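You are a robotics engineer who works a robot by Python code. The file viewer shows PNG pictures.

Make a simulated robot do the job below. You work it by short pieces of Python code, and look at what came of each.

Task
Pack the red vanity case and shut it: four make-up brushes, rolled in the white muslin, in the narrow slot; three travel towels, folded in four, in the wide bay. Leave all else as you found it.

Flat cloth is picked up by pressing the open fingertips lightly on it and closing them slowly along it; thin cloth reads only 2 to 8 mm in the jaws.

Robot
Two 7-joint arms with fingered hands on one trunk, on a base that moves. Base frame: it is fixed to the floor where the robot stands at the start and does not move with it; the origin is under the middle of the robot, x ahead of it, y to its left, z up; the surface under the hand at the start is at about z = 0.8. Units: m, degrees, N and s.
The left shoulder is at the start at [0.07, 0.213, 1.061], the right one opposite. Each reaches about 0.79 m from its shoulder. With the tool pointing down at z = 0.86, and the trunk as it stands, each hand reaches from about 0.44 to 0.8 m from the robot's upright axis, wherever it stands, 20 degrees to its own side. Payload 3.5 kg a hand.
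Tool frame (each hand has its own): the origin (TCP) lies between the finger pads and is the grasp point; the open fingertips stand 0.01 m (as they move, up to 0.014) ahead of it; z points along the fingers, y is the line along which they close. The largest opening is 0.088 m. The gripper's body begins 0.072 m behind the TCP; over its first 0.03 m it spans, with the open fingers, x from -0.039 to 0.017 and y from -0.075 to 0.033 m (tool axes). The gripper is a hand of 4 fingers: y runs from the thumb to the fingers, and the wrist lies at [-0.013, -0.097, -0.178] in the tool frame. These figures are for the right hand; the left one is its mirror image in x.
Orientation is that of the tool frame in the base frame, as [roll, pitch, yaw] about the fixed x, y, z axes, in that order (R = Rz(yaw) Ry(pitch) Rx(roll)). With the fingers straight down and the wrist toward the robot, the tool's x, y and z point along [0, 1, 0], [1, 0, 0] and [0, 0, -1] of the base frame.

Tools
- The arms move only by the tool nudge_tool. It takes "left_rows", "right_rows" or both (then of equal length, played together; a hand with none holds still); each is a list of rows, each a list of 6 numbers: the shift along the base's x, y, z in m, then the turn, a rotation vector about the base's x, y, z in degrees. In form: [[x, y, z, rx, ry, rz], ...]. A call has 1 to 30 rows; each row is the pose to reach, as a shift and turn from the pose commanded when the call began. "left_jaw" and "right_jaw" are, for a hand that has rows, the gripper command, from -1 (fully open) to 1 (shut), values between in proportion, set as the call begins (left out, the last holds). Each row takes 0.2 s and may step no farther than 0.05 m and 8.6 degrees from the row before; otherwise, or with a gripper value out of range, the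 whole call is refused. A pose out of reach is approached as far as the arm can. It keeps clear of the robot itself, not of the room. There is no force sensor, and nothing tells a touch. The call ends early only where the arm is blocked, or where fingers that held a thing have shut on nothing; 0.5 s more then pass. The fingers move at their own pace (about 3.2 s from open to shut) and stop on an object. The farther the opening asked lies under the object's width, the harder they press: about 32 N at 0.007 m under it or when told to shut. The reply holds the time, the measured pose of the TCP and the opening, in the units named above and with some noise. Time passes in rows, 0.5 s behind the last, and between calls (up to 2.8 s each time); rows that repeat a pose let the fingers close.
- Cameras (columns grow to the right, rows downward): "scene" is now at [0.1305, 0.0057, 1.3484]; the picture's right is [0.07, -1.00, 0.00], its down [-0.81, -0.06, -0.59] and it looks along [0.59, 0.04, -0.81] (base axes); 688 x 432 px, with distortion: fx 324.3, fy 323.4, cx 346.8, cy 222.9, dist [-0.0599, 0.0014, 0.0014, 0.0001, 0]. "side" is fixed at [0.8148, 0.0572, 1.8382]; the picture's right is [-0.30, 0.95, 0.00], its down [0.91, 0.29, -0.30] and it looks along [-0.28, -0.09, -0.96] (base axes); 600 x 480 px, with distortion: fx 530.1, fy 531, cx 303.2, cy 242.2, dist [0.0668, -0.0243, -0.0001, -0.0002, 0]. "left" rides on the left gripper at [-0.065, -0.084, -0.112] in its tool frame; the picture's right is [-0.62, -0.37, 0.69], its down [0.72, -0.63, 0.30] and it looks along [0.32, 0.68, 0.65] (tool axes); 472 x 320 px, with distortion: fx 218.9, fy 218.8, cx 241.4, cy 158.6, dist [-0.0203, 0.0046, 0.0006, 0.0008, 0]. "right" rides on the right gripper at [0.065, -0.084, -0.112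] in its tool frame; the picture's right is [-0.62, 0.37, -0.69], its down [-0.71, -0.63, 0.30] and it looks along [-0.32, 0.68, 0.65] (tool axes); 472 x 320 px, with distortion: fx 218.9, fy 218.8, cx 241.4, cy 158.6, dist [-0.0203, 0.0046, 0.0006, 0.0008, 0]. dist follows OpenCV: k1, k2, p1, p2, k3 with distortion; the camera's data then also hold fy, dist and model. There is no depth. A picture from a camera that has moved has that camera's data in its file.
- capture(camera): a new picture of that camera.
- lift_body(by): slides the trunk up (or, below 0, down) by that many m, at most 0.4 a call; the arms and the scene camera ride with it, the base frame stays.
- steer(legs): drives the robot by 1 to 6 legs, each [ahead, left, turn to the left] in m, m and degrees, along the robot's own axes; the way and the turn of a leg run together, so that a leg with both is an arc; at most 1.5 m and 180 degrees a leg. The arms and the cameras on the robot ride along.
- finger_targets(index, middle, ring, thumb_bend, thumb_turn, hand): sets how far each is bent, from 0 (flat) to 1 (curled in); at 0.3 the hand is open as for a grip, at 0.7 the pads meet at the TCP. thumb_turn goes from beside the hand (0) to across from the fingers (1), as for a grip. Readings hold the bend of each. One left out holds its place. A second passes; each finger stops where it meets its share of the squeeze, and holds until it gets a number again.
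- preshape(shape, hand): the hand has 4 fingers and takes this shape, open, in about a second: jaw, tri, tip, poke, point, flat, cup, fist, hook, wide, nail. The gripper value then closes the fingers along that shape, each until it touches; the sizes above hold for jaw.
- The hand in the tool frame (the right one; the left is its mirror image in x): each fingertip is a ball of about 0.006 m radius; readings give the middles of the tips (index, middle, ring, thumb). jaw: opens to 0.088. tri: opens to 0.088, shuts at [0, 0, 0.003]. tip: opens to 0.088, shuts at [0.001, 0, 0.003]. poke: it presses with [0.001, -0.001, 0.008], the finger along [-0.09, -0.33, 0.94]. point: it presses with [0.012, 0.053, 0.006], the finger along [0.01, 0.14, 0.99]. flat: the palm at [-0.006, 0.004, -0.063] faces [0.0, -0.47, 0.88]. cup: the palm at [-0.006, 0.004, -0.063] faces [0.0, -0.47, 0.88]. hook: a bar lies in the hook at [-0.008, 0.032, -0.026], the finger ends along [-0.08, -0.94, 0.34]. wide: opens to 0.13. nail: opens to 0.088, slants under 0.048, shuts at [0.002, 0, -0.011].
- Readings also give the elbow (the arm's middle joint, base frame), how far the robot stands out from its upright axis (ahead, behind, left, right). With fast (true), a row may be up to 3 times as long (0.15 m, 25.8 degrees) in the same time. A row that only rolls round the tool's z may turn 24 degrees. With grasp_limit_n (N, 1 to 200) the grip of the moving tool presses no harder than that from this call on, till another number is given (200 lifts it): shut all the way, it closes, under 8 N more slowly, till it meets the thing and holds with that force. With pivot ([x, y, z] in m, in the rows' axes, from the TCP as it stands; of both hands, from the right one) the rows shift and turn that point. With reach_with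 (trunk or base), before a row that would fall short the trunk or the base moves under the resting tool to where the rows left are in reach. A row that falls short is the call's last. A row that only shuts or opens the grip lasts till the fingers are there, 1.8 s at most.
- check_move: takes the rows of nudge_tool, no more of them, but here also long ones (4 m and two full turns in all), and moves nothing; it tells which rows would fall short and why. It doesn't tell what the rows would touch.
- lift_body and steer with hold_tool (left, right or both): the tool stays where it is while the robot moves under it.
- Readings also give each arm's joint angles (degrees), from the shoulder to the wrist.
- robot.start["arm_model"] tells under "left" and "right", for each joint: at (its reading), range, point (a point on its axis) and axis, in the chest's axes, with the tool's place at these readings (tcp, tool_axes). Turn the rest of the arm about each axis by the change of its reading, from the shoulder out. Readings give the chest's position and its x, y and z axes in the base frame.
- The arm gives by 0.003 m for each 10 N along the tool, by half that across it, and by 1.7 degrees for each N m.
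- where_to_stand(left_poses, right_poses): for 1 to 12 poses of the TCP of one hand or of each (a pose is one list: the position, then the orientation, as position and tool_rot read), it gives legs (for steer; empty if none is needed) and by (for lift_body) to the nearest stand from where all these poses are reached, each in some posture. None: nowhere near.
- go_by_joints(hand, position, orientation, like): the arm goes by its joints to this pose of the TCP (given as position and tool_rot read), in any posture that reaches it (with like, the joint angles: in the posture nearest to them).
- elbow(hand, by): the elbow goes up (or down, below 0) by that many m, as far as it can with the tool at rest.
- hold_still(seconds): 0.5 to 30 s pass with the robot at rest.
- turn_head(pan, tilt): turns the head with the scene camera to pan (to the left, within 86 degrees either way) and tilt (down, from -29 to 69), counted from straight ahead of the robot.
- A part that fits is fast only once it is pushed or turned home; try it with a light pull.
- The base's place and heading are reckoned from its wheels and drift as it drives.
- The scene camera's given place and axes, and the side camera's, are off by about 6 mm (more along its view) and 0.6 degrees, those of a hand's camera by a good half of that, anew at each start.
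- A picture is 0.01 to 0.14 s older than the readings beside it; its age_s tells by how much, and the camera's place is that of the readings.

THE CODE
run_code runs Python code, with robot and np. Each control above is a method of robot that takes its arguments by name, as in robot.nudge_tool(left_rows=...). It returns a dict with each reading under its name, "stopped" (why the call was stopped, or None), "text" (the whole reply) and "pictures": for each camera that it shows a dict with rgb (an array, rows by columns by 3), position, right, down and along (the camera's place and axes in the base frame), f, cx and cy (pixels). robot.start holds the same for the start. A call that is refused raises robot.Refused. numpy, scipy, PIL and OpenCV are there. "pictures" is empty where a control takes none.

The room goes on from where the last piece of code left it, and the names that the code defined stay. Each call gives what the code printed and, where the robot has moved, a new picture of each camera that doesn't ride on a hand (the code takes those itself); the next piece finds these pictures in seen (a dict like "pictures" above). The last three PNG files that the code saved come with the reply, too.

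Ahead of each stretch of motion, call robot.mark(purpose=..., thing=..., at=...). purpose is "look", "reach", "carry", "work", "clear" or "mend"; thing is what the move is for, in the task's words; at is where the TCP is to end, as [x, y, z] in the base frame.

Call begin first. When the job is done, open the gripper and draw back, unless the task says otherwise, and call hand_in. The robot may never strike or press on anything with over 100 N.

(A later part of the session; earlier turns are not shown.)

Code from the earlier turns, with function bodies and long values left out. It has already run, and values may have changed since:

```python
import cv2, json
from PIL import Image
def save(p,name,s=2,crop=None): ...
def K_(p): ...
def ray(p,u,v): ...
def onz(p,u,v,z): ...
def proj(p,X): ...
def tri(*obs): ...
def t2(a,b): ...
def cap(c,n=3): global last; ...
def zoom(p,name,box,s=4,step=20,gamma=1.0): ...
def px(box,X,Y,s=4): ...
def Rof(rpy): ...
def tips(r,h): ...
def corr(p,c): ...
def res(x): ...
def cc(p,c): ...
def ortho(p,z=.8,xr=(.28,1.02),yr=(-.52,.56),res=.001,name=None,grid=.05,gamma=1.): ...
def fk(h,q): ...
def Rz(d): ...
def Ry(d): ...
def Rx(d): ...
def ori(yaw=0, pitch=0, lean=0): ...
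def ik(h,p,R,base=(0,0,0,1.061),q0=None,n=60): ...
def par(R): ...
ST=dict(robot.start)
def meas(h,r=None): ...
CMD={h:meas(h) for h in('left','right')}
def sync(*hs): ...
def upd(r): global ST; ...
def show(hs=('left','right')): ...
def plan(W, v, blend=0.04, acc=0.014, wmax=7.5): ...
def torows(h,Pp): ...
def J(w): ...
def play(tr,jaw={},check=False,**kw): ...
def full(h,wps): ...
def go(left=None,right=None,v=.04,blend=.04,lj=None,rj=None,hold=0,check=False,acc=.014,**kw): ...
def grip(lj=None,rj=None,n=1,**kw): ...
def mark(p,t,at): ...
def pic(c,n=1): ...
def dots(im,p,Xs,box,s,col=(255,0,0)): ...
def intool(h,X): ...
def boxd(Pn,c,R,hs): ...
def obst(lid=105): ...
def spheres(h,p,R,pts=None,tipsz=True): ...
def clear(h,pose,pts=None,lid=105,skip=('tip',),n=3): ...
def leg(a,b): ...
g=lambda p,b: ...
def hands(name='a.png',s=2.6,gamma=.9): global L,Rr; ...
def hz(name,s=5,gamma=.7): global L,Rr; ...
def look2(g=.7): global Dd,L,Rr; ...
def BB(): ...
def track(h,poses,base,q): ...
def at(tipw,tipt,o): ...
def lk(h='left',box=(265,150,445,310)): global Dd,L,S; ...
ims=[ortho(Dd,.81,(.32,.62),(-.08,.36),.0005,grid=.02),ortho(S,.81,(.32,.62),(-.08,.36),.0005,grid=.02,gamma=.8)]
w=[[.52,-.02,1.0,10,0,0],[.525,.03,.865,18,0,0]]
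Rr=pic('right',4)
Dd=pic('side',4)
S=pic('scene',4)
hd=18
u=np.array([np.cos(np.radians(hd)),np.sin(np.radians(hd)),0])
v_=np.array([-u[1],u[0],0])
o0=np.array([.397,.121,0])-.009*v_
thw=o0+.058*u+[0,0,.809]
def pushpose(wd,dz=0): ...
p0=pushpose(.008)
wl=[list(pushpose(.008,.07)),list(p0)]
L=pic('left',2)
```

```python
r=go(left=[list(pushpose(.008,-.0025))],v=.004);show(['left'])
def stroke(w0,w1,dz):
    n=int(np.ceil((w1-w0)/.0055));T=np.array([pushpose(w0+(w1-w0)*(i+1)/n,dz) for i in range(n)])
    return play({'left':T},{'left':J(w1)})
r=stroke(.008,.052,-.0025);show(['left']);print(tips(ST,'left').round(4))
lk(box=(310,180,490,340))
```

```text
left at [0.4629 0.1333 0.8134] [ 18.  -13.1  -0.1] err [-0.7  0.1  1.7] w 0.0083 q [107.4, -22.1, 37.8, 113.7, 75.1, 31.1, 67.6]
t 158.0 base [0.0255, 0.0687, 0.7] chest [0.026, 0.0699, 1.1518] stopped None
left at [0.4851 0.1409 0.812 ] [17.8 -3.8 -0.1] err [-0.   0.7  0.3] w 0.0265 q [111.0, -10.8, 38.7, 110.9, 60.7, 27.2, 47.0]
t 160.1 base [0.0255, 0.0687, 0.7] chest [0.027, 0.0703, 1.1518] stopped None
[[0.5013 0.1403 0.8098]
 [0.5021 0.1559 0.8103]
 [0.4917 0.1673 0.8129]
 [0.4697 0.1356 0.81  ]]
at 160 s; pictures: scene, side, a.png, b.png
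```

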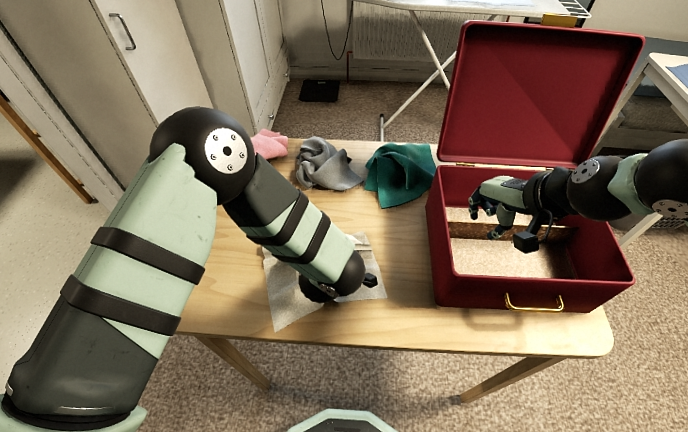

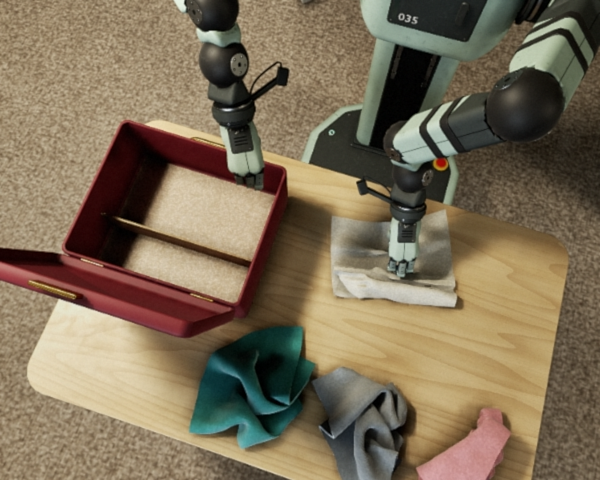

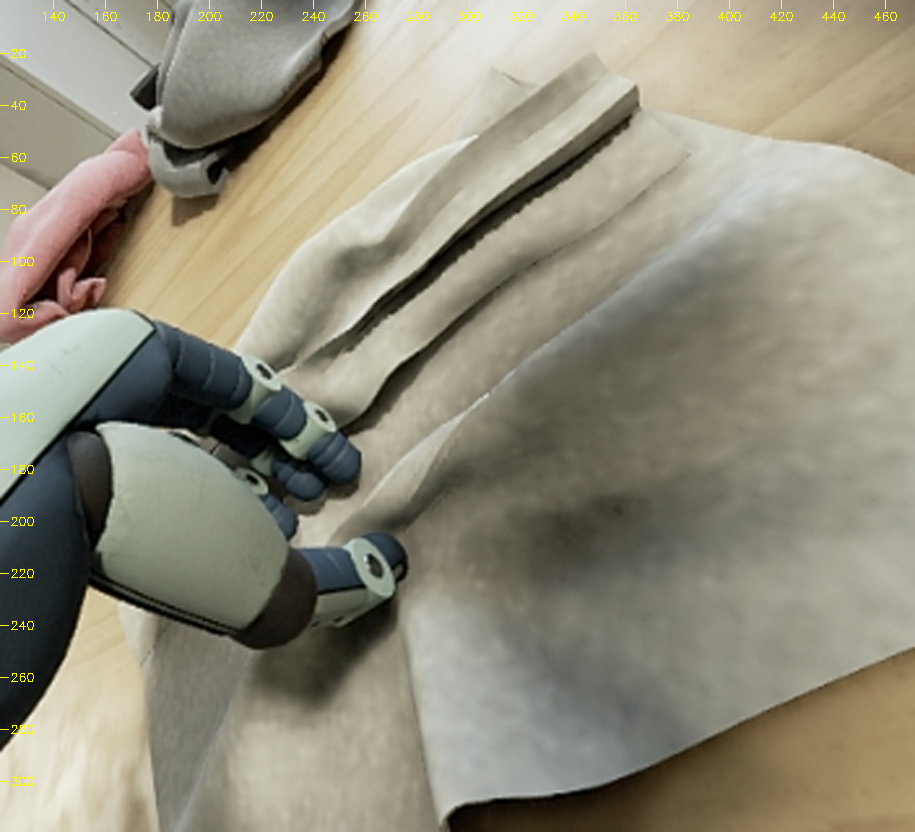

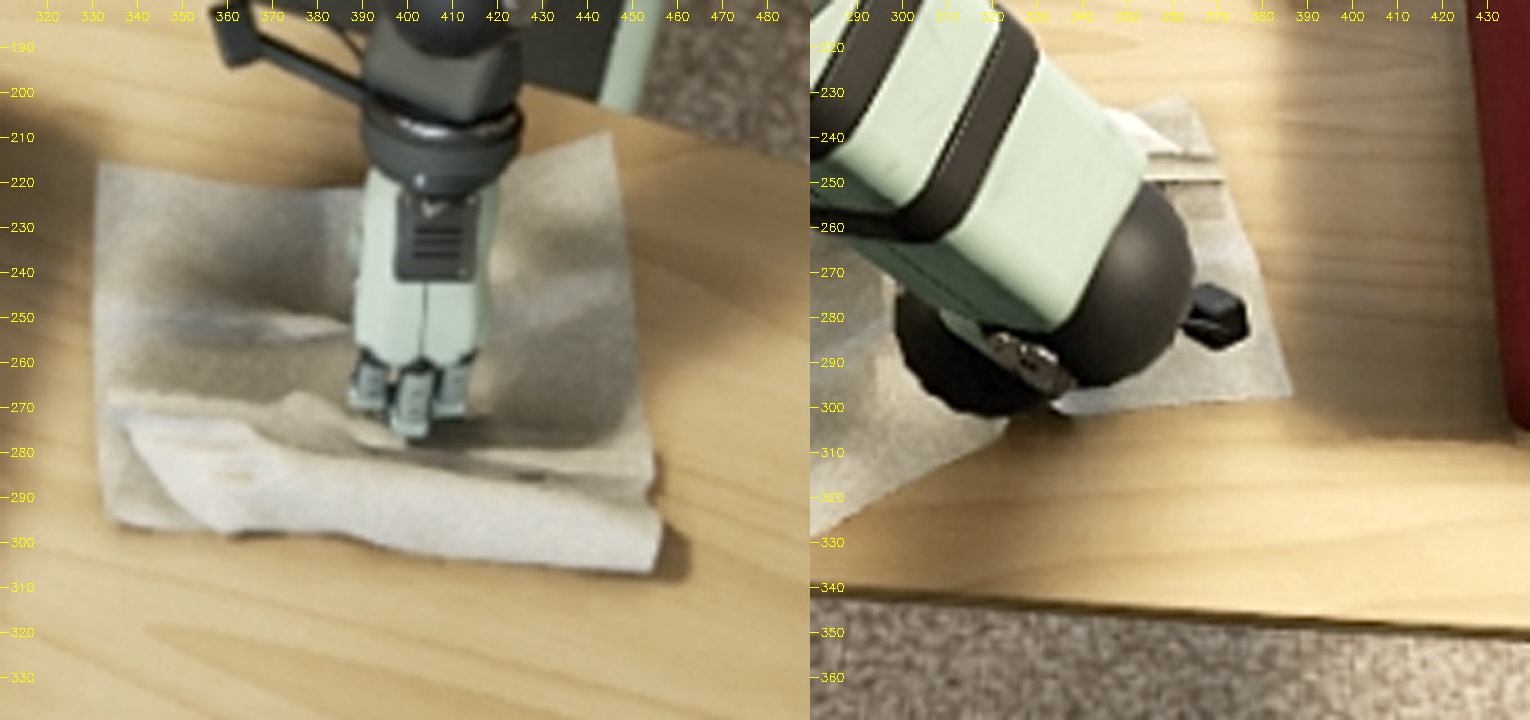

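```python
r=robot.check_move(left_rows=[[0,0,0,0,0,0]]);print(r['text']);print([k for k in r])
print(ST['left_bend'],ST['left_fingertips'])
```

```text
every row is in reach
left fingertips at the last pose, as now bent (base frame): [[0.501, 0.14, 0.81], [0.501, 0.155, 0.81], [0.491, 0.166, 0.811], [0.469, 0.134, 0.808]]
['stopped', 'text', 'every row is in reach', 'left fingertips at the last pose, as now bent (base frame)', 'pictures']
[0.62, 0.57, 0.62, 0.58, 1.0] [[-0.0055, 0.0151, 0.0032], [0.0091, 0.0206, 0.0031], [0.0231, 0.0144, 0.0], [-0.0003, -0.0164, 0.0009]]
at 160 s; pictures: scene, side
```

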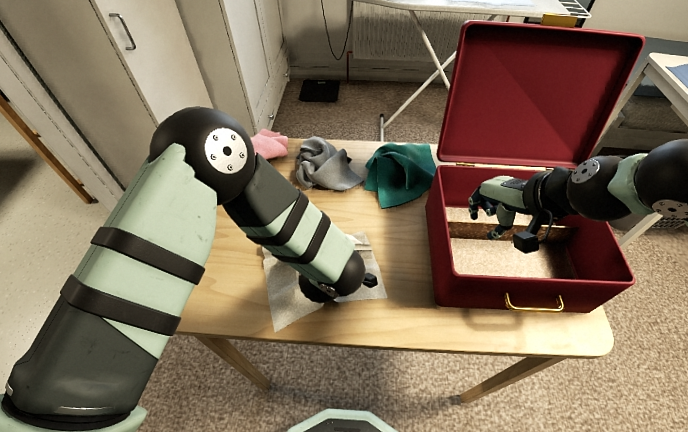

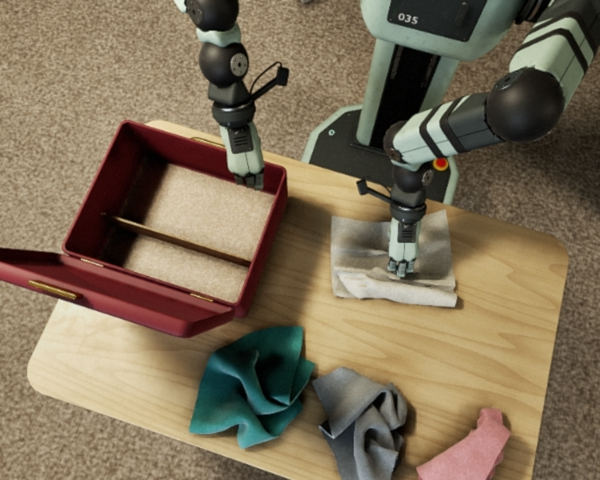

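```python
thw=np.array([.469,.1352,.809])
def pp(wd,back,dz): 
    p=pushpose(wd,dz);p[:3]-=back*u;return p
T=np.array([pp(.02,0,-.0012)]*2+[pp(.02+.04*f,.014*f,-.0012) for f in np.linspace(0,1,13)[1:]])
r=play({'left':T},{'left':J(.06)});show(['left']);print(tips(ST,'left').round(4))
lk(box=(310,180,490,340))
```

```text
left at [0.489  0.1417 0.8128] [17.7 -3.7  0.1] err [-0.7 -0.2 -0.2] w 0.0302 q [111.2, -10.4, 38.4, 110.2, 59.9, 26.8, 45.5]
t 163.3 base [0.0255, 0.0687, 0.7] chest [0.0269, 0.0701, 1.1518] stopped None
[[0.5096 0.1425 0.8107]
 [0.5044 0.1564 0.8113]
 [0.4961 0.1684 0.8137]
 [0.4691 0.1357 0.8099]]
at 163 s; pictures: scene, side, a.png, b.png
```

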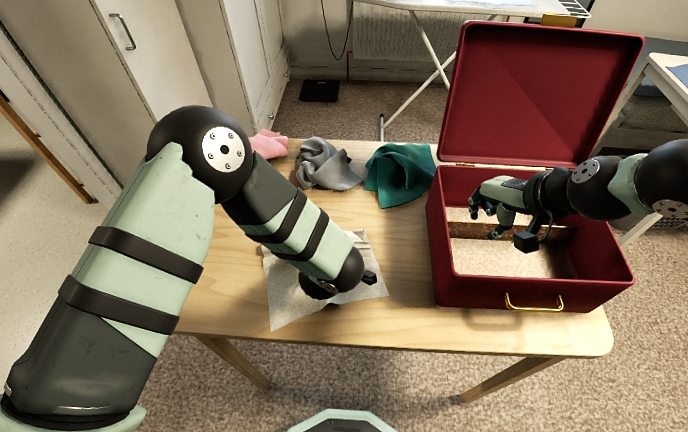

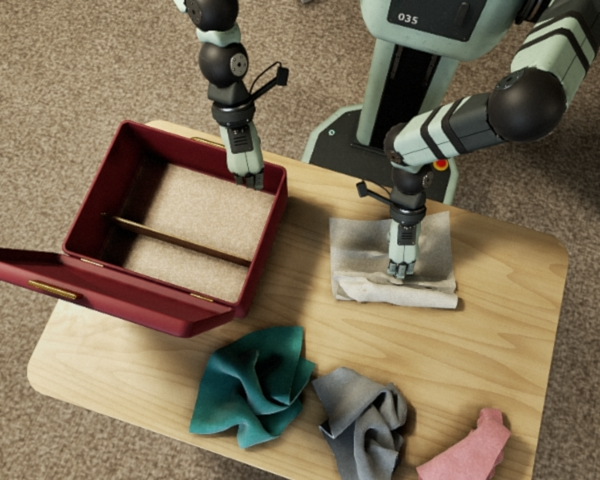

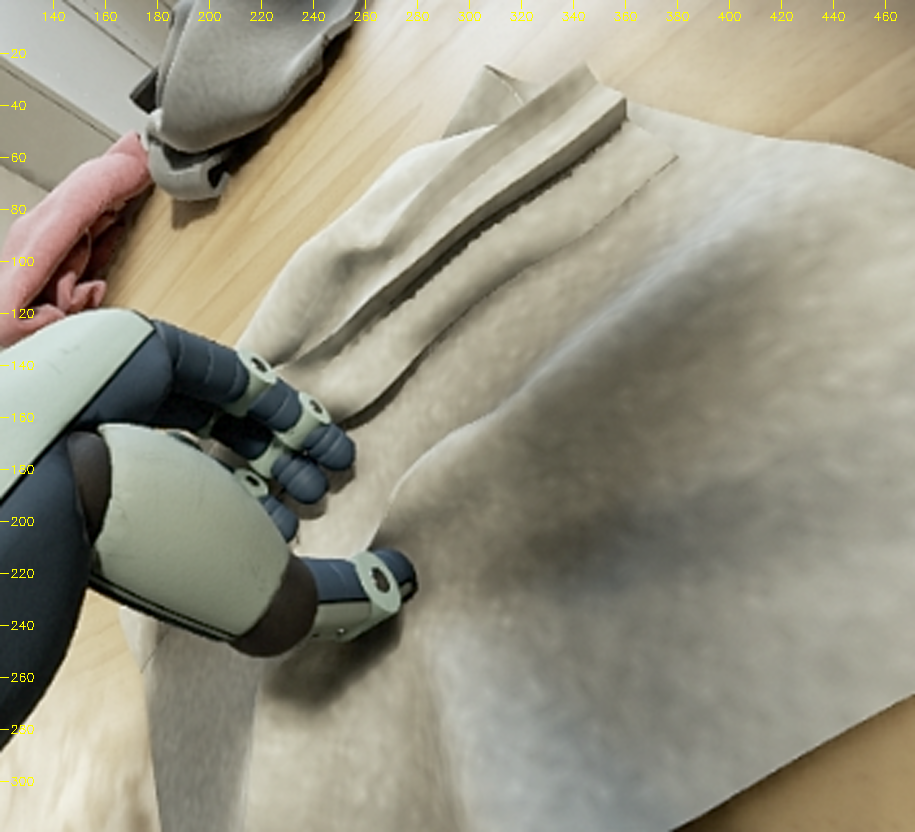

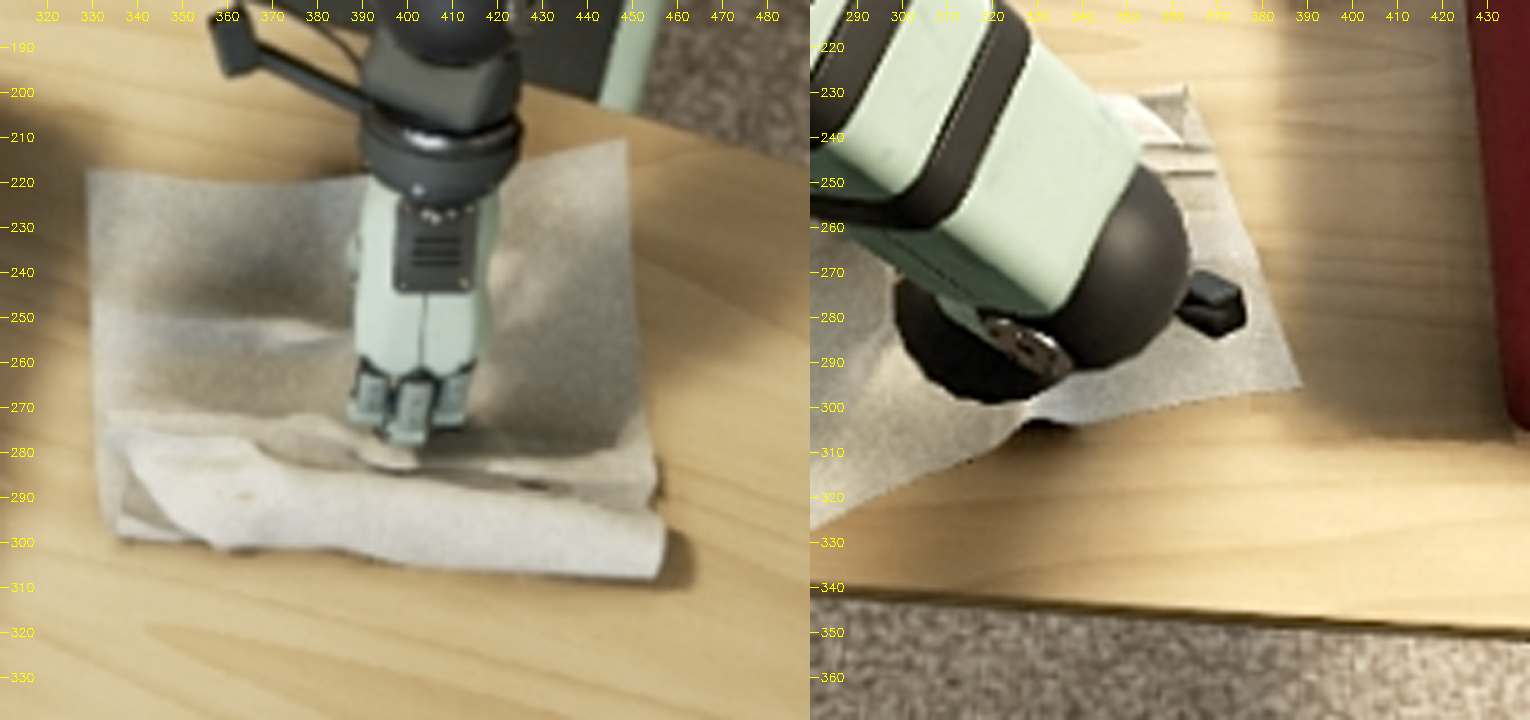

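```python
u2=np.array([np.cos(np.radians(20)),np.sin(np.radians(20)),0])
c=CMD['left'][:3].copy();c[2]=.816
r=go(left=[list(c+[0,-.003,0])+[20,0,0],list(c+[0,-.01,0]+.035*u2)+[23,0,0]],v=.007,blend=.003,lj=J(.03));show(['left']);print(tips(ST,'left').round(4))
lk(box=(310,180,490,340))
```

```text
left at [0.5218 0.1441 0.8161] [22.6  0.2  0.2] err [-0.8  0.2  0.1] w 0.0302 q [111.1, -7.4, 38.4, 101.1, 56.0, 17.9, 37.9]
t 165.6 base [0.0255, 0.0687, 0.7] chest [0.0271, 0.0702, 1.1518] stopped None
[[0.5424 0.1476 0.8117]
 [0.5362 0.1613 0.8127]
 [0.5317 0.1742 0.8166]
 [0.5012 0.1354 0.8139]]
at 166 s; pictures: scene, side, a.png, b.png
```

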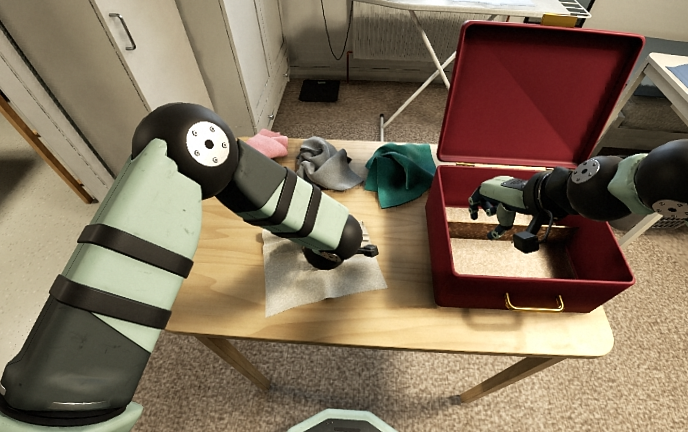

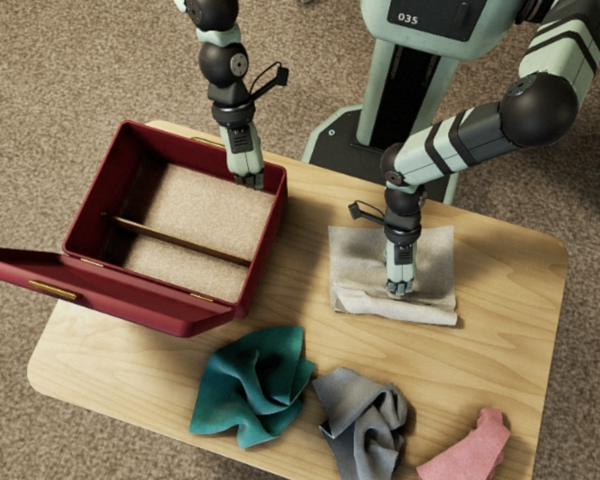

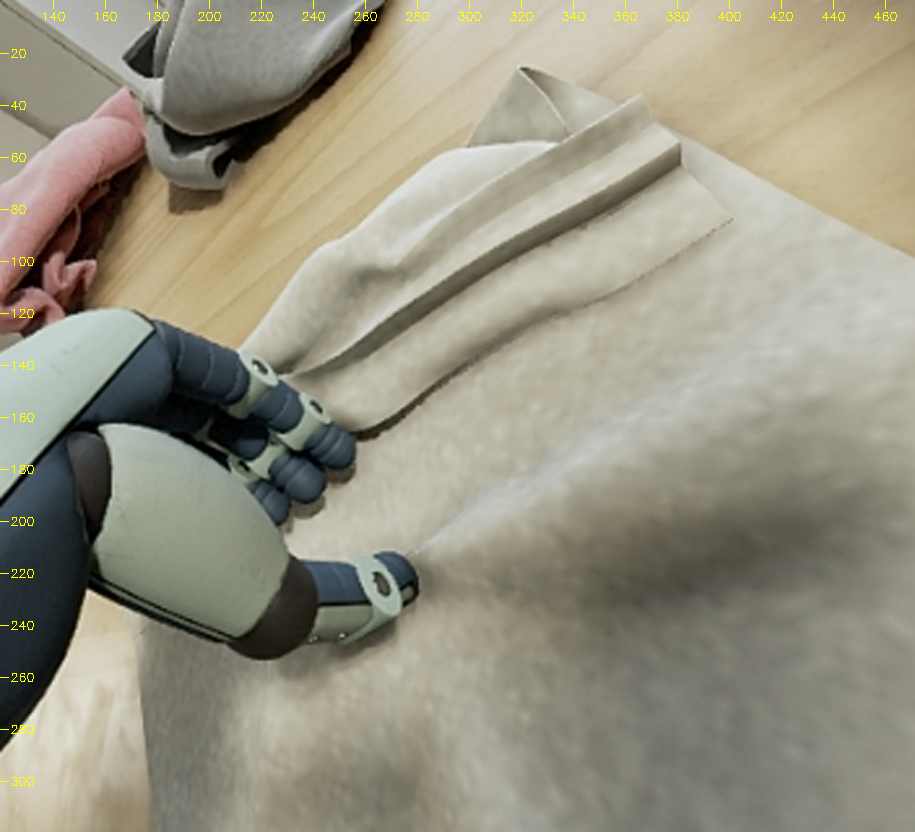

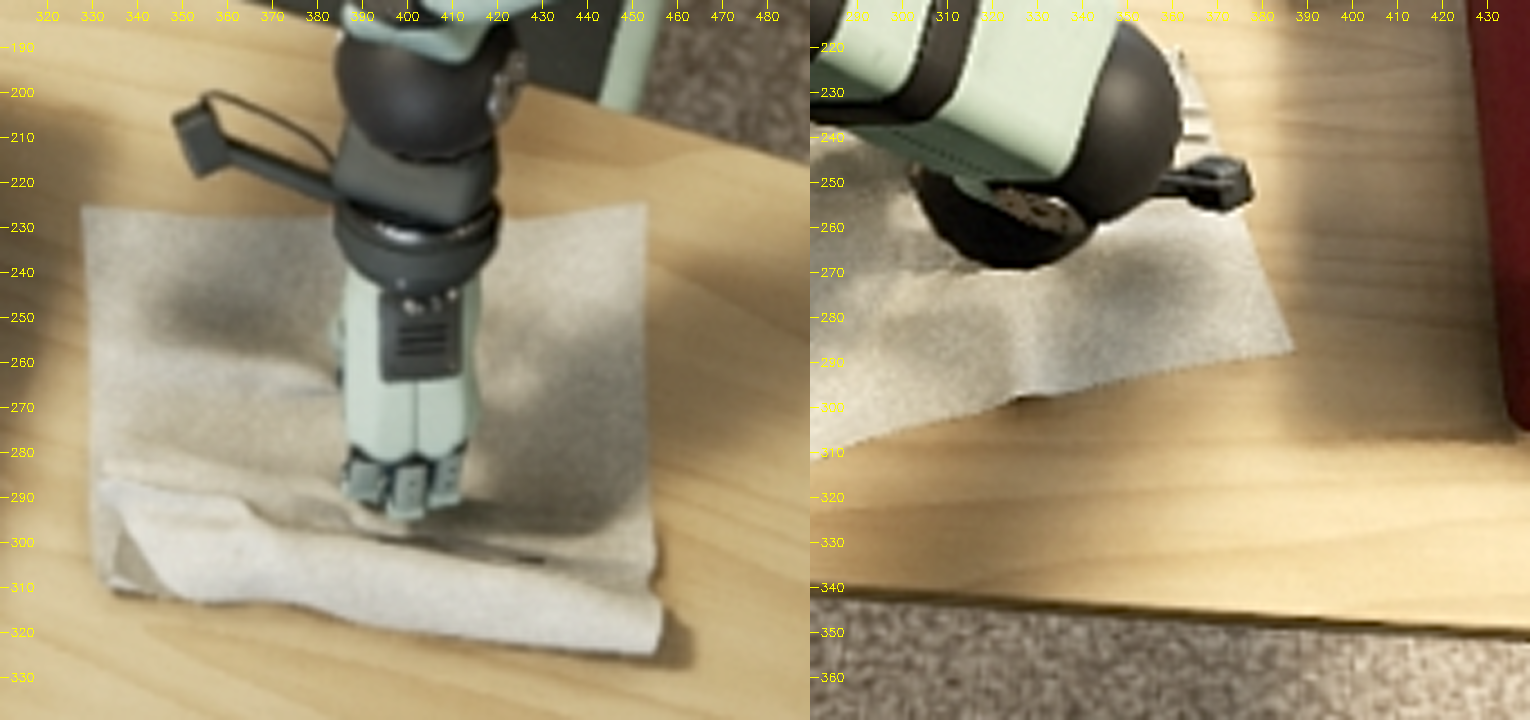

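```python
c=CMD['left'].copy()
r=go(left=[[c[0],c[1],.8132,23,-4.5,0]],v=.006);show(['left']);print(tips(ST,'left').round(4))
r=upd(robot.finger_targets(thumb_bend=.25,hand='left'));print(ST['left_bend'],ST['left_fingertips']);show(['left']);print(tips(ST,'left').round(4))
lk(box=(310,180,490,340))
```

```text
left at [0.5222 0.1443 0.8134] [23.  -4.4  0.2] err [-0.4  0.4  0.2] w 0.0302 q [109.9, -10.7, 37.5, 101.4, 59.7, 21.7, 43.3]
t 166.9 base [0.0255, 0.0687, 0.7] chest [0.0269, 0.0698, 1.1518] stopped None
[[0.5431 0.1481 0.8107]
 [0.5383 0.1612 0.8112]
 [0.5318 0.1744 0.8156]
 [0.5019 0.1356 0.8094]]
[0.56, 0.57, 0.56, 0.33, 1.0] [[-0.0047, 0.0204, 0.0043], [0.0092, 0.0212, 0.0039], [0.024, 0.0207, -0.0005], [0.0052, -0.0504, 0.0016]]
left at [0.522  0.1442 0.8131] [23.  -4.3  0.2] err [-0.6  0.3 -0.1] w 0.0572 q [109.8, -10.7, 37.6, 101.4, 59.6, 21.6, 43.3]
t 168.1 base [0.0255, 0.0687, 0.7] chest [0.027, 0.07, 1.1518] stopped None
[[0.5429 0.148  0.8103]
 [0.5381 0.1611 0.8108]
 [0.5316 0.1743 0.8152]
 [0.4738 0.1294 0.8077]]
at 168 s; pictures: scene, side, a.png, b.png
```

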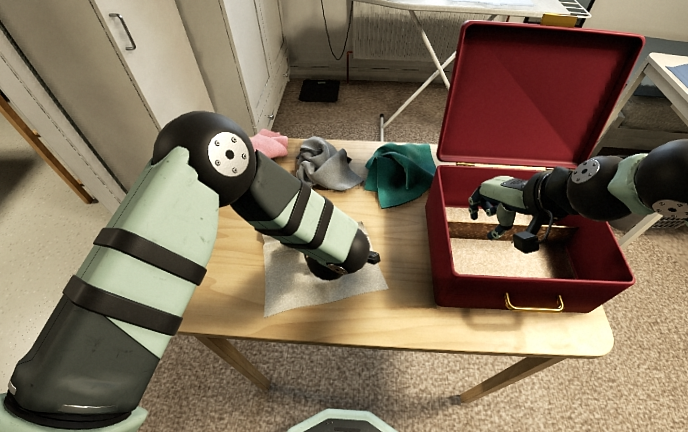

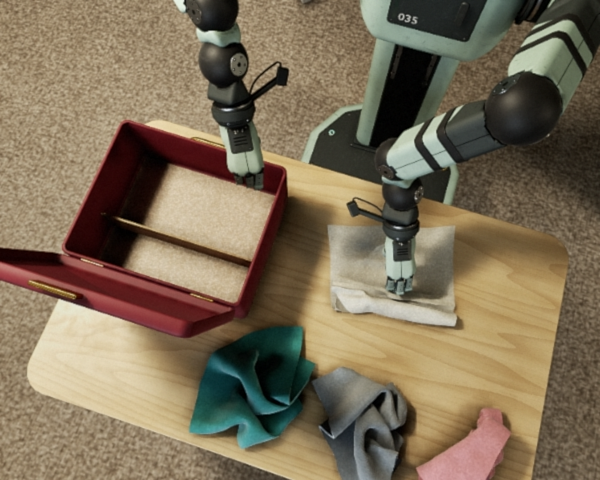

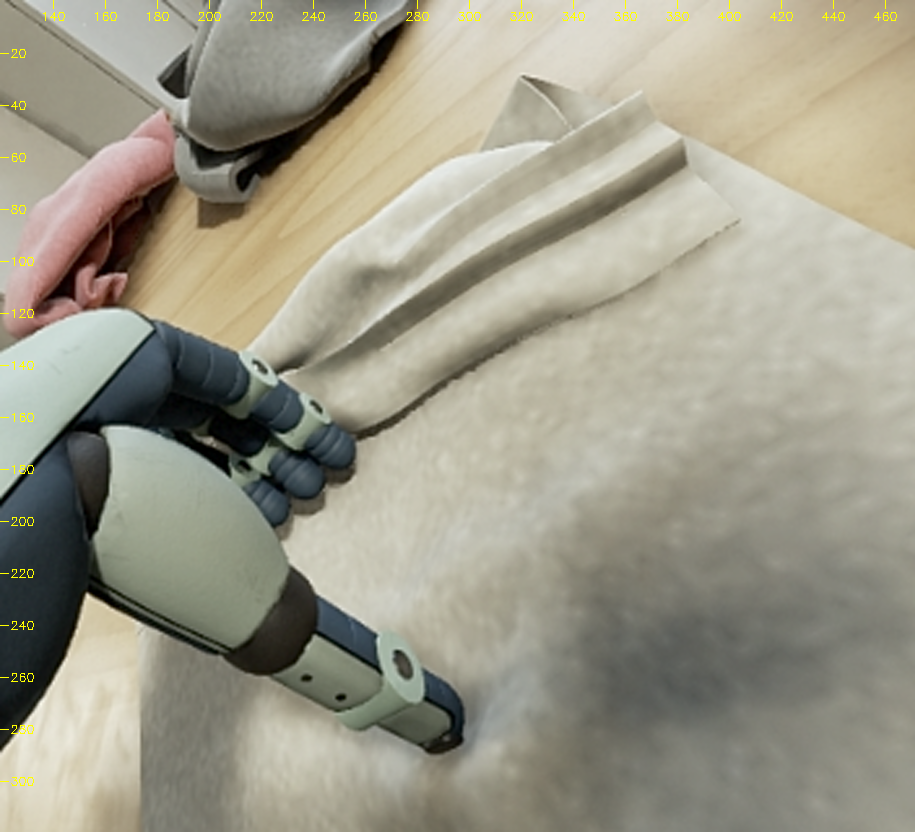

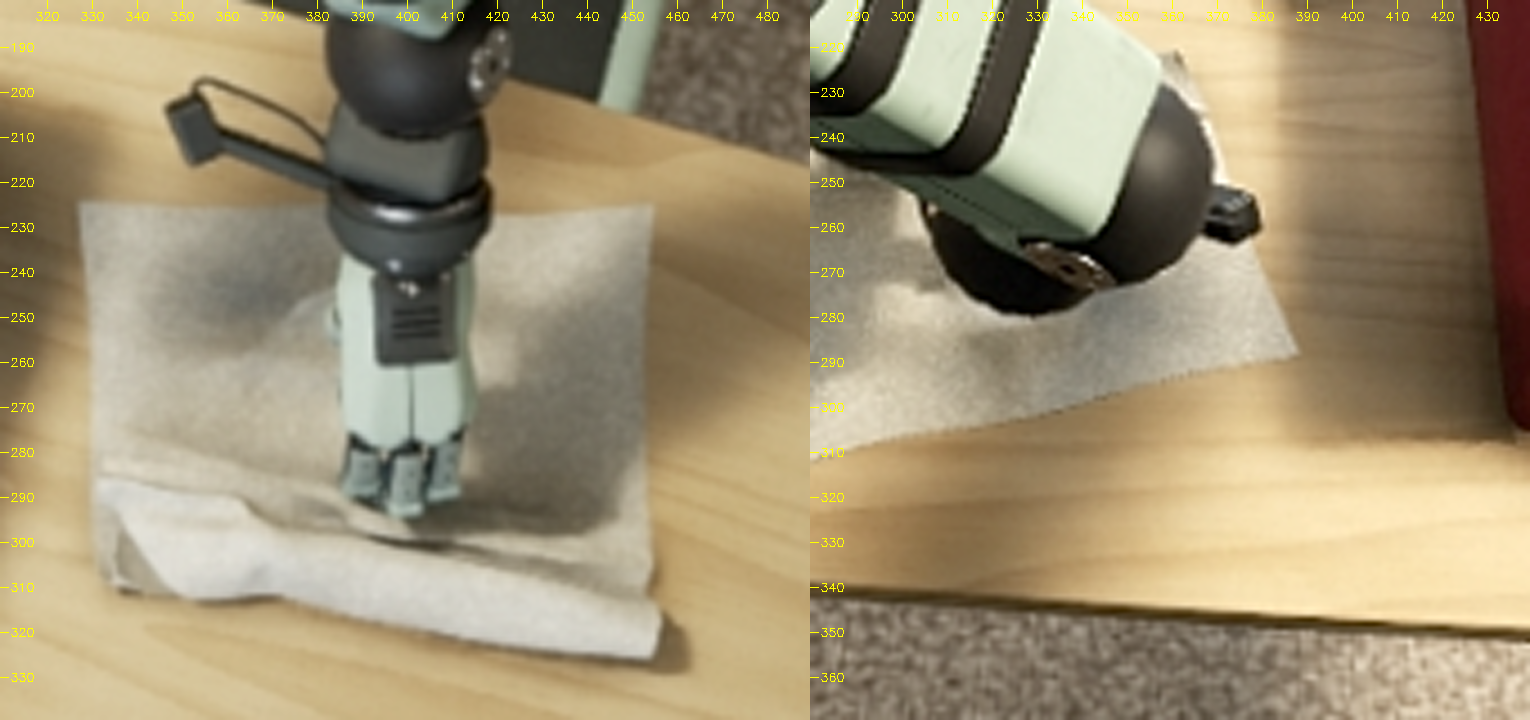

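```python
th=np.array(ST['left_fingertips'][3]);t0=tips(ST,'left')[3]-(meas('left')-CMD['left'])[:3]
r=go(left=[at(t0+[0,0,-.0022],th,(23,-6,0))],v=.004);show(['left']);print(tips(ST,'left').round(4))
r=upd(robot.finger_targets(index=.27,middle=.27,ring=.27,hand='left'));print(ST['left_bend'],ST['left_fingertips']);show(['left']);print(tips(ST,'left').round(4))
lk(box=(310,190,490,350))
```

```text
left at [0.5223 0.1437 0.8128] [23.1 -5.7  0. ] err [-0.1 -0.1  0.3] w 0.059 q [109.4, -11.6, 37.3, 101.5, 60.6, 22.7, 44.9]
t 169.3 base [0.0255, 0.0687, 0.7] chest [0.0269, 0.0701, 1.1519] stopped None
[[0.5432 0.1475 0.8105]
 [0.5385 0.1606 0.811 ]
 [0.5318 0.1738 0.8154]
 [0.4712 0.1281 0.8079]]
[0.32, 0.29, 0.31, 0.34, 1.0] [[-0.0052, 0.048, 0.0028], [0.0091, 0.0503, 0.004], [0.0235, 0.0503, -0.0001], [0.0056, -0.0526, -0.0002]]
left at [0.5221 0.1438 0.8128] [23.1 -5.6  0. ] err [-0.3 -0.   0.3] w 0.0858 q [109.5, -11.5, 37.3, 101.6, 60.6, 22.7, 44.9]
t 170.6 base [0.0255, 0.0687, 0.7] chest [0.0269, 0.07, 1.1518] stopped None
[[0.5683 0.1579 0.8147]
 [0.5649 0.172  0.8137]
 [0.5589 0.1851 0.8178]
 [0.4717 0.1284 0.8079]]
at 171 s; pictures: scene, side, a.png, b.png
```

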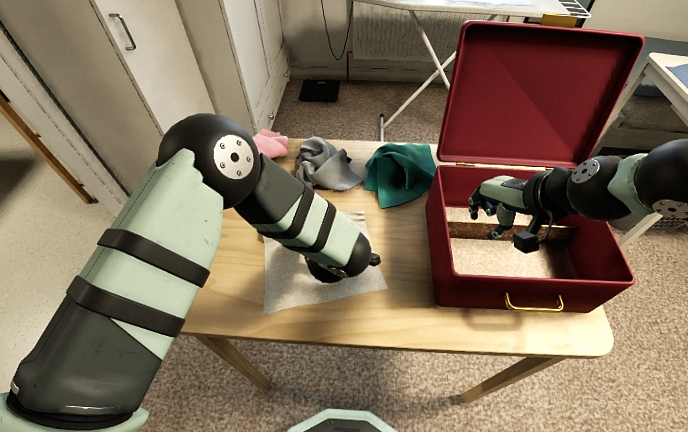

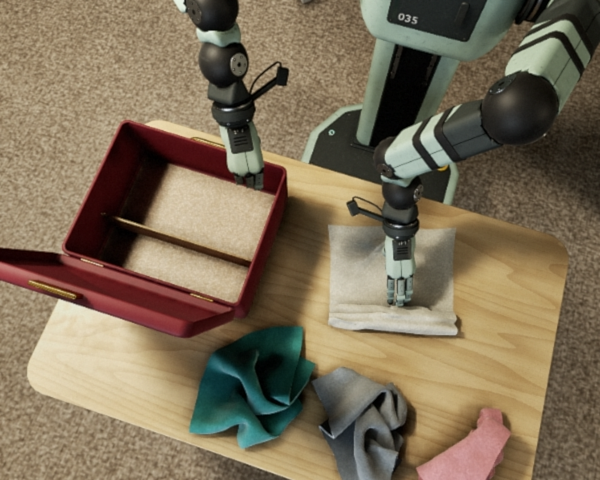

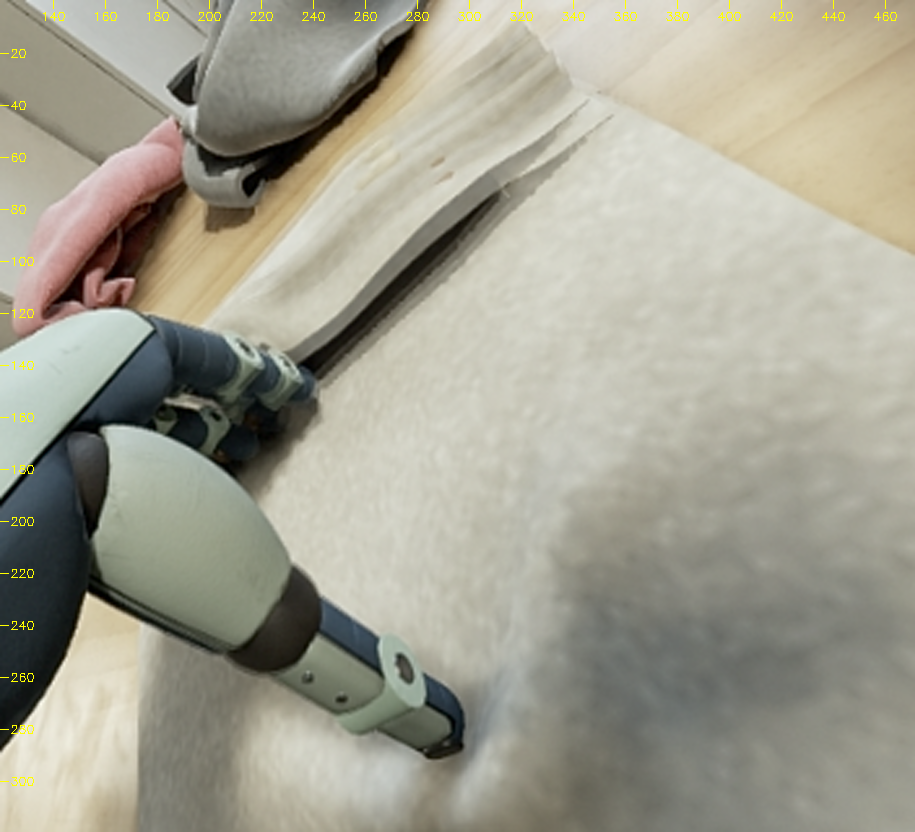

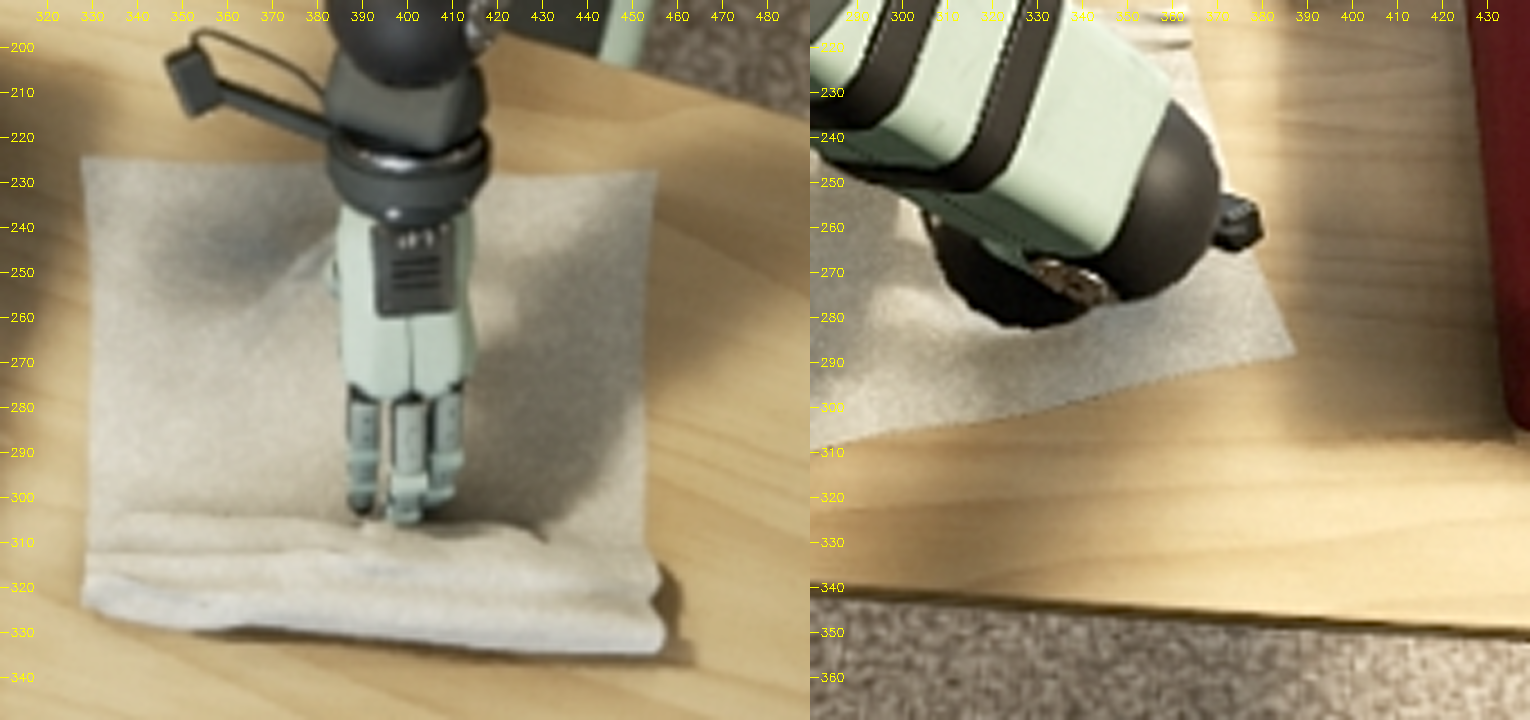

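```python
cR=onz(Dd,327.7,224.3,.804);cL=onz(Dd,456,227,.804);print(cR,cL,onz(Dd,328,323,.815),onz(Dd,457,333,.815))
v_=(cL-cR)/np.linalg.norm(cL-cR);u=np.array([v_[1],-v_[0],0]);hd=np.degrees(np.arctan2(u[1],u[0]));print(hd)
pR=cR+.038*v_+.012*u;pL=cL-.038*v_+.012*u
def sim(h,poses,n=3,lid=105,skip=('tip','fing','thumb')):
    q=ST[h+'_joint angles'];W=full(h,poses)
    for a,b in zip(W[:-1],W[1:]):
        worst=(9,);em=0
        for f in np.linspace(0,1,6)[1:]:
            p=a*(1-f)+b*f;q,e,pts=ik(h,p[:3],ori(*p[3:]),BB(),q);em=max(em,e);worst=min(worst,clear(h,p,pts,lid,skip,1)[0])
        print(h,b.round(3).tolist(),'e',round(em,4),q.round().astype(int).tolist(),'elb',pts[3].round(2),worst)
wr=[[.46,-.02,1.0,80,0,0],[pR[0],pR[1],.87,hd+90,0,0],[pR[0],pR[1],.81]]
wl=[[.515,.15,.87,15,0,0],[pL[0],pL[1]+.01,.87,hd-90,0,0],[pL[0],pL[1],.81]]
sim('right',wr+[[.365,.12,.815,90,0,0],[.53,.12,.97],[.66,.12,.82,90,0,-20]]);sim('left',wl+[[.365,.26,.815,-90,0,0],[.53,.26,.97],[.66,.26,.82,-90,0,20]])
```

```text
[0.45290541 0.00365188 0.804     ] [0.37905863 0.25537829 0.804     ] [0.64831833 0.06252848 0.815     ] [0.59151911 0.30158348 0.815     ]
16.349645041376967
right [0.46, -0.02, 1.0, 80.0, 0.0, 0.0] e 0.0 [129, 43, 54, 116, 31, -24, -86] elb [ 0.29 -0.33  1.28] (0.103, 'lwall', 'thumb2')
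right [0.454, 0.043, 0.87, 106.35, 0.0, 0.0] e 0.0 [109, 25, 50, 100, 20, -28, -110] elb [ 0.37 -0.24  1.22] (0.032, 'front', 'cam')
right [0.454, 0.043, 0.81, 106.35, 0.0, 0.0] e 0.0 [100, 22, 47, 95, 17, -25, -114] elb [ 0.38 -0.23  1.18] (0.012, 'front', 'cam')
right [0.365, 0.12, 0.815, 90.0, 0.0, 0.0] e 0.0 [98, 17, 54, 115, 19, 8, -90] elb [ 0.39 -0.21  1.17] (0.031, 'lwall', 'wrist')
right [0.53, 0.12, 0.97, 90.0, 0.0, 0.0] e 0.0001 [113, 14, 60, 83, 27, -33, -90] elb [ 0.37 -0.19  1.26] (0.084, 'table', 'thumb2')
right [0.66, 0.12, 0.82, 90.0, 0.0, -20.0] e 0.0001 [89, 0, 49, 47, 11, -26, -110] elb [ 0.39 -0.12  1.13] (0.054, 'table', 'thumb2')
left [0.515, 0.15, 0.87, 15.0, 0.0, 0.0] e 0.0 [121, -2, 40, 111, 52, 18, 30] elb [0.36 0.26 1.29] (0.059, 'table', 'thumb2')
left [0.401, 0.232, 0.87, -73.65, 0.0, 0.0] e 0.0001 [131, 41, 14, 127, 0, -7, -96] elb [0.28 0.47 1.28] (0.108, 'table', 'thumb2')
left [0.401, 0.222, 0.81, -73.65, 0.0, 0.0] e 0.0 [117, 38, 17, 122, -5, -1, -100] elb [0.31 0.46 1.24] (0.048, 'table', 'thumb2')
left [0.365, 0.26, 0.815, -90.0, 0.0, 0.0] e 0.0 [123, 41, 8, 122, -4, -14, -118] elb [0.29 0.48 1.25] (0.049, 'table', 'thumb2')
left [0.53, 0.26, 0.97, -90.0, 0.0, 0.0] e 0.0001 [131, 32, 21, 90, 0, -50, -98] elb [0.3  0.43 1.3 ] (0.084, 'table', 'thumb2')
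left [0.66, 0.26, 0.82, -90.0, 0.0, 20.0] e 0.0002 [96, 23, 29, 55, -13, -38, -110] elb [0.37 0.39 1.16] (0.054, 'table', 'thumb2')
at 171 s; pictures: none, as the robot has not moved
```

```python
pR=cR+.043*v_+.012*u;pL=cL-.04*v_+.012*u
mark('reach','white muslin',[pL[0],pL[1],.81])
r=go(left=[[.515,.145,.86,20,0,0],[.45,.235,.88,-35,0,0]],right=[[.47,-.10,1.01,45,0,0],[.46,-.03,.99,80,0,-4]],v=[.02,.045],blend=.02)
r=upd(robot.preshape(shape='tip',hand='left'))
wr=[[pR[0],pR[1]+.005,.90,hd+88,0,-8],[pR[0],pR[1],.832,hd+90,0,-8]];wl=[[pL[0],pL[1],.86,hd-88,0,0],[pL[0],pL[1],.832,hd-90,0,0]]
go(left=wl,right=wr,check=True)
r=go(left=wl,right=wr,v=[.035,.02],blend=.03,lj=J(.05),rj=J(.05),hold=1,grasp_limit_n=6);show();print(ST['left_fingertips'],ST['right_fingertips'])
def otips(p,h,z=.804,r=.07,res=.0003,gamma=.8):
    c=meas(h);xr=(c[0]-r,c[0]+r);yr=(c[1]-r,c[1]+r);im=ortho(p,z,xr,yr,res,grid=.02,gamma=gamma)
    for t in tips(ST,h): cv2.circle(im,(int((yr[1]-t[1])/res),int((xr[1]-t[0])/res)),int(.006/res),(255,0,0),1)
    return im
L=pic('left',2);Rr=pic('right',2)
a=otips(L,'left',r=.1);b=otips(Rr,'right',r=.1);n=min(a.shape[0],b.shape[0]);Image.fromarray(np.concatenate([a[:n],b[:n]],1)).save('a.png')
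```

```text
10 rows; every row is in reach
left fingertips at the last pose, as now bent (base frame): [[0.415, 0.173, 0.831], [0.407, 0.225, 0.87], [0.42, 0.232, 0.877], [0.387, 0.268, 0.831]]
right fingertips at the last pose, as now bent (base frame): [[0.446, 0.069, 0.829], [0.454, 0.046, 0.872], [0.467, 0.047, 0.882], [0.458, 0.027, 0.829]]
left at [0.402  0.2212 0.8318] [-73.5   0.    0.1] err [ 0.2  0.8 -0.2] w 0.0497 q [121.7, 40.8, 18.6, 124.7, 0.0, -1.2, -98.6]
right at [0.4521 0.0481 0.8328] [ 1.063e+02 -1.000e-01 -7.900e+00] err [-0.2 -0.2  0.8] w 0.0476 q [104.4, 26.5, 48.4, 104.5, 16.5, -15.9, -117.2]
t 179.9 base [0.0255, 0.0687, 0.7] chest [0.0273, 0.0721, 1.1508] stopped None
[[-0.0005, 0.0309, 0.0032], [0.007, -0.0033, -0.0407], [0.0208, -0.0059, -0.0458], [-0.0002, -0.0319, 0.0029]] [[-0.0003, 0.0305, 0.0026], [-0.0063, -0.0034, -0.0387], [-0.0216, -0.0058, -0.047], [0.0006, -0.0306, 0.0035]]
at 180 s; pictures: scene, side, a.png
```

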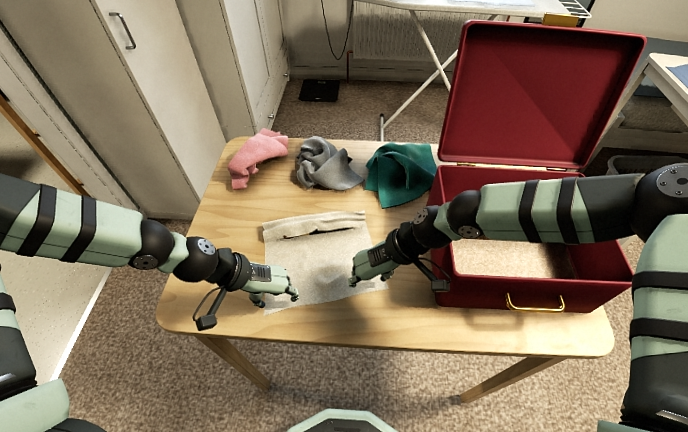

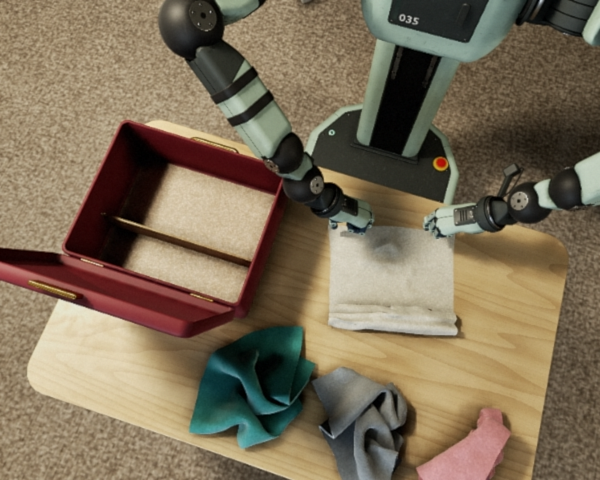

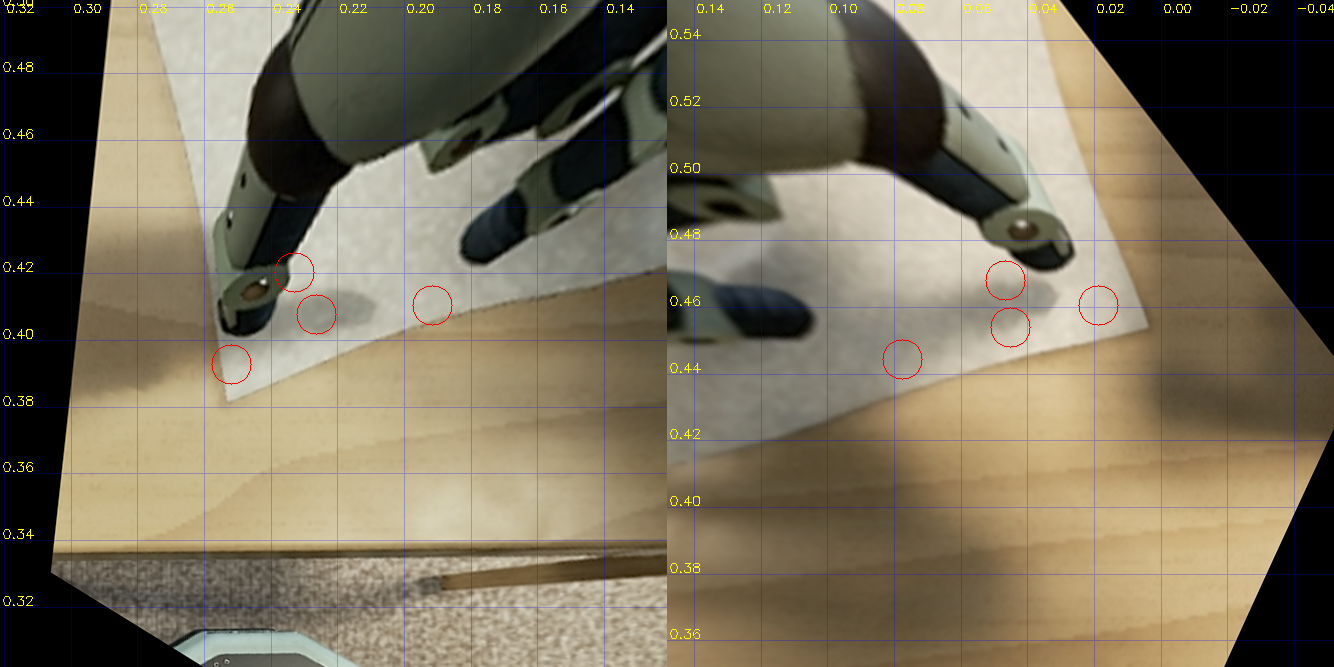

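```python
def err(h): return (meas(h)-CMD[h])[:3]
def touch(tg,want=.0011,v=.01,tries=3):
    go(**{h:[list(t)] for h,t in tg.items()},v=v)
    for i in range(tries):
        d={h:max(0,min(.002,(want-err(h)[2])*1.6)) for h in tg}
        print({h:(round(meas(h)[2],4),round(err(h)[2]*1000,1)) for h in tg})
        if all(err(h)[2]>want*.7 for h in tg): break
        play({h:(CMD[h]-[0,0,d[h] if err(h)[2]<=want*.7 else 0,0,0,0])[None] for h in tg})
def pinch(hs,shift,n=7,hold=7,f=6,dz=-.0008):
    tr={}
    for h in hs:
        ty=ori(CMD[h][3],0,0)[:,1];s=shift[h] if isinstance(shift,dict) else shift
        T=np.repeat(CMD[h][None],n+hold,0);ff=np.minimum(1,np.arange(1,n+hold+1)/n)
        T[:,:3]+=np.outer(ff,ty*s+[0,0,dz]);tr[h]=T
    return play(tr,{h:1 for h in hs},grasp_limit_n=f)
a=CMD['left'][:3]-.006*v_+.004*u;b=CMD['right'][:3]+.001*u
touch({'left':[a[0],a[1],.8095],'right':[b[0],b[1],.8085]})
r=pinch(['left','right'],.022);show();print(ST['left_fingertips'],ST['right_fingertips']);hz('a.png')
```

```text
{'left': (np.float64(0.812), np.float64(2.5)), 'right': (np.float64(0.8108), np.float64(2.3))}
left at [0.4134 0.1938 0.8127] [-73.6  -0.1   0.1] err [-0.2 -0.8  4. ] w 0.0 q [115.0, 35.0, 22.8, 120.3, -1.8, 1.4, -95.7]
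right at [0.4462 0.0709 0.8117] [106.3  -0.2  -8.1] err [-0.9  1.2  4. ] w 0.0 q [100.8, 22.2, 48.4, 102.0, 14.7, -13.1, -116.4]
t 184.3 base [0.0255, 0.0687, 0.7] chest [0.0254, 0.0721, 1.1507] stopped None
[[-0.0021, 0.002, 0.0034], [0.0075, -0.003, -0.0459], [0.0211, -0.0056, -0.0515], [-0.0001, -0.0115, 0.0032]] [[0.0006, 0.0046, 0.0034], [-0.0069, -0.0029, -0.0461], [-0.0218, -0.0057, -0.0518], [-0.0016, -0.0065, 0.0032]]
at 184 s; pictures: scene, side, a.png
```

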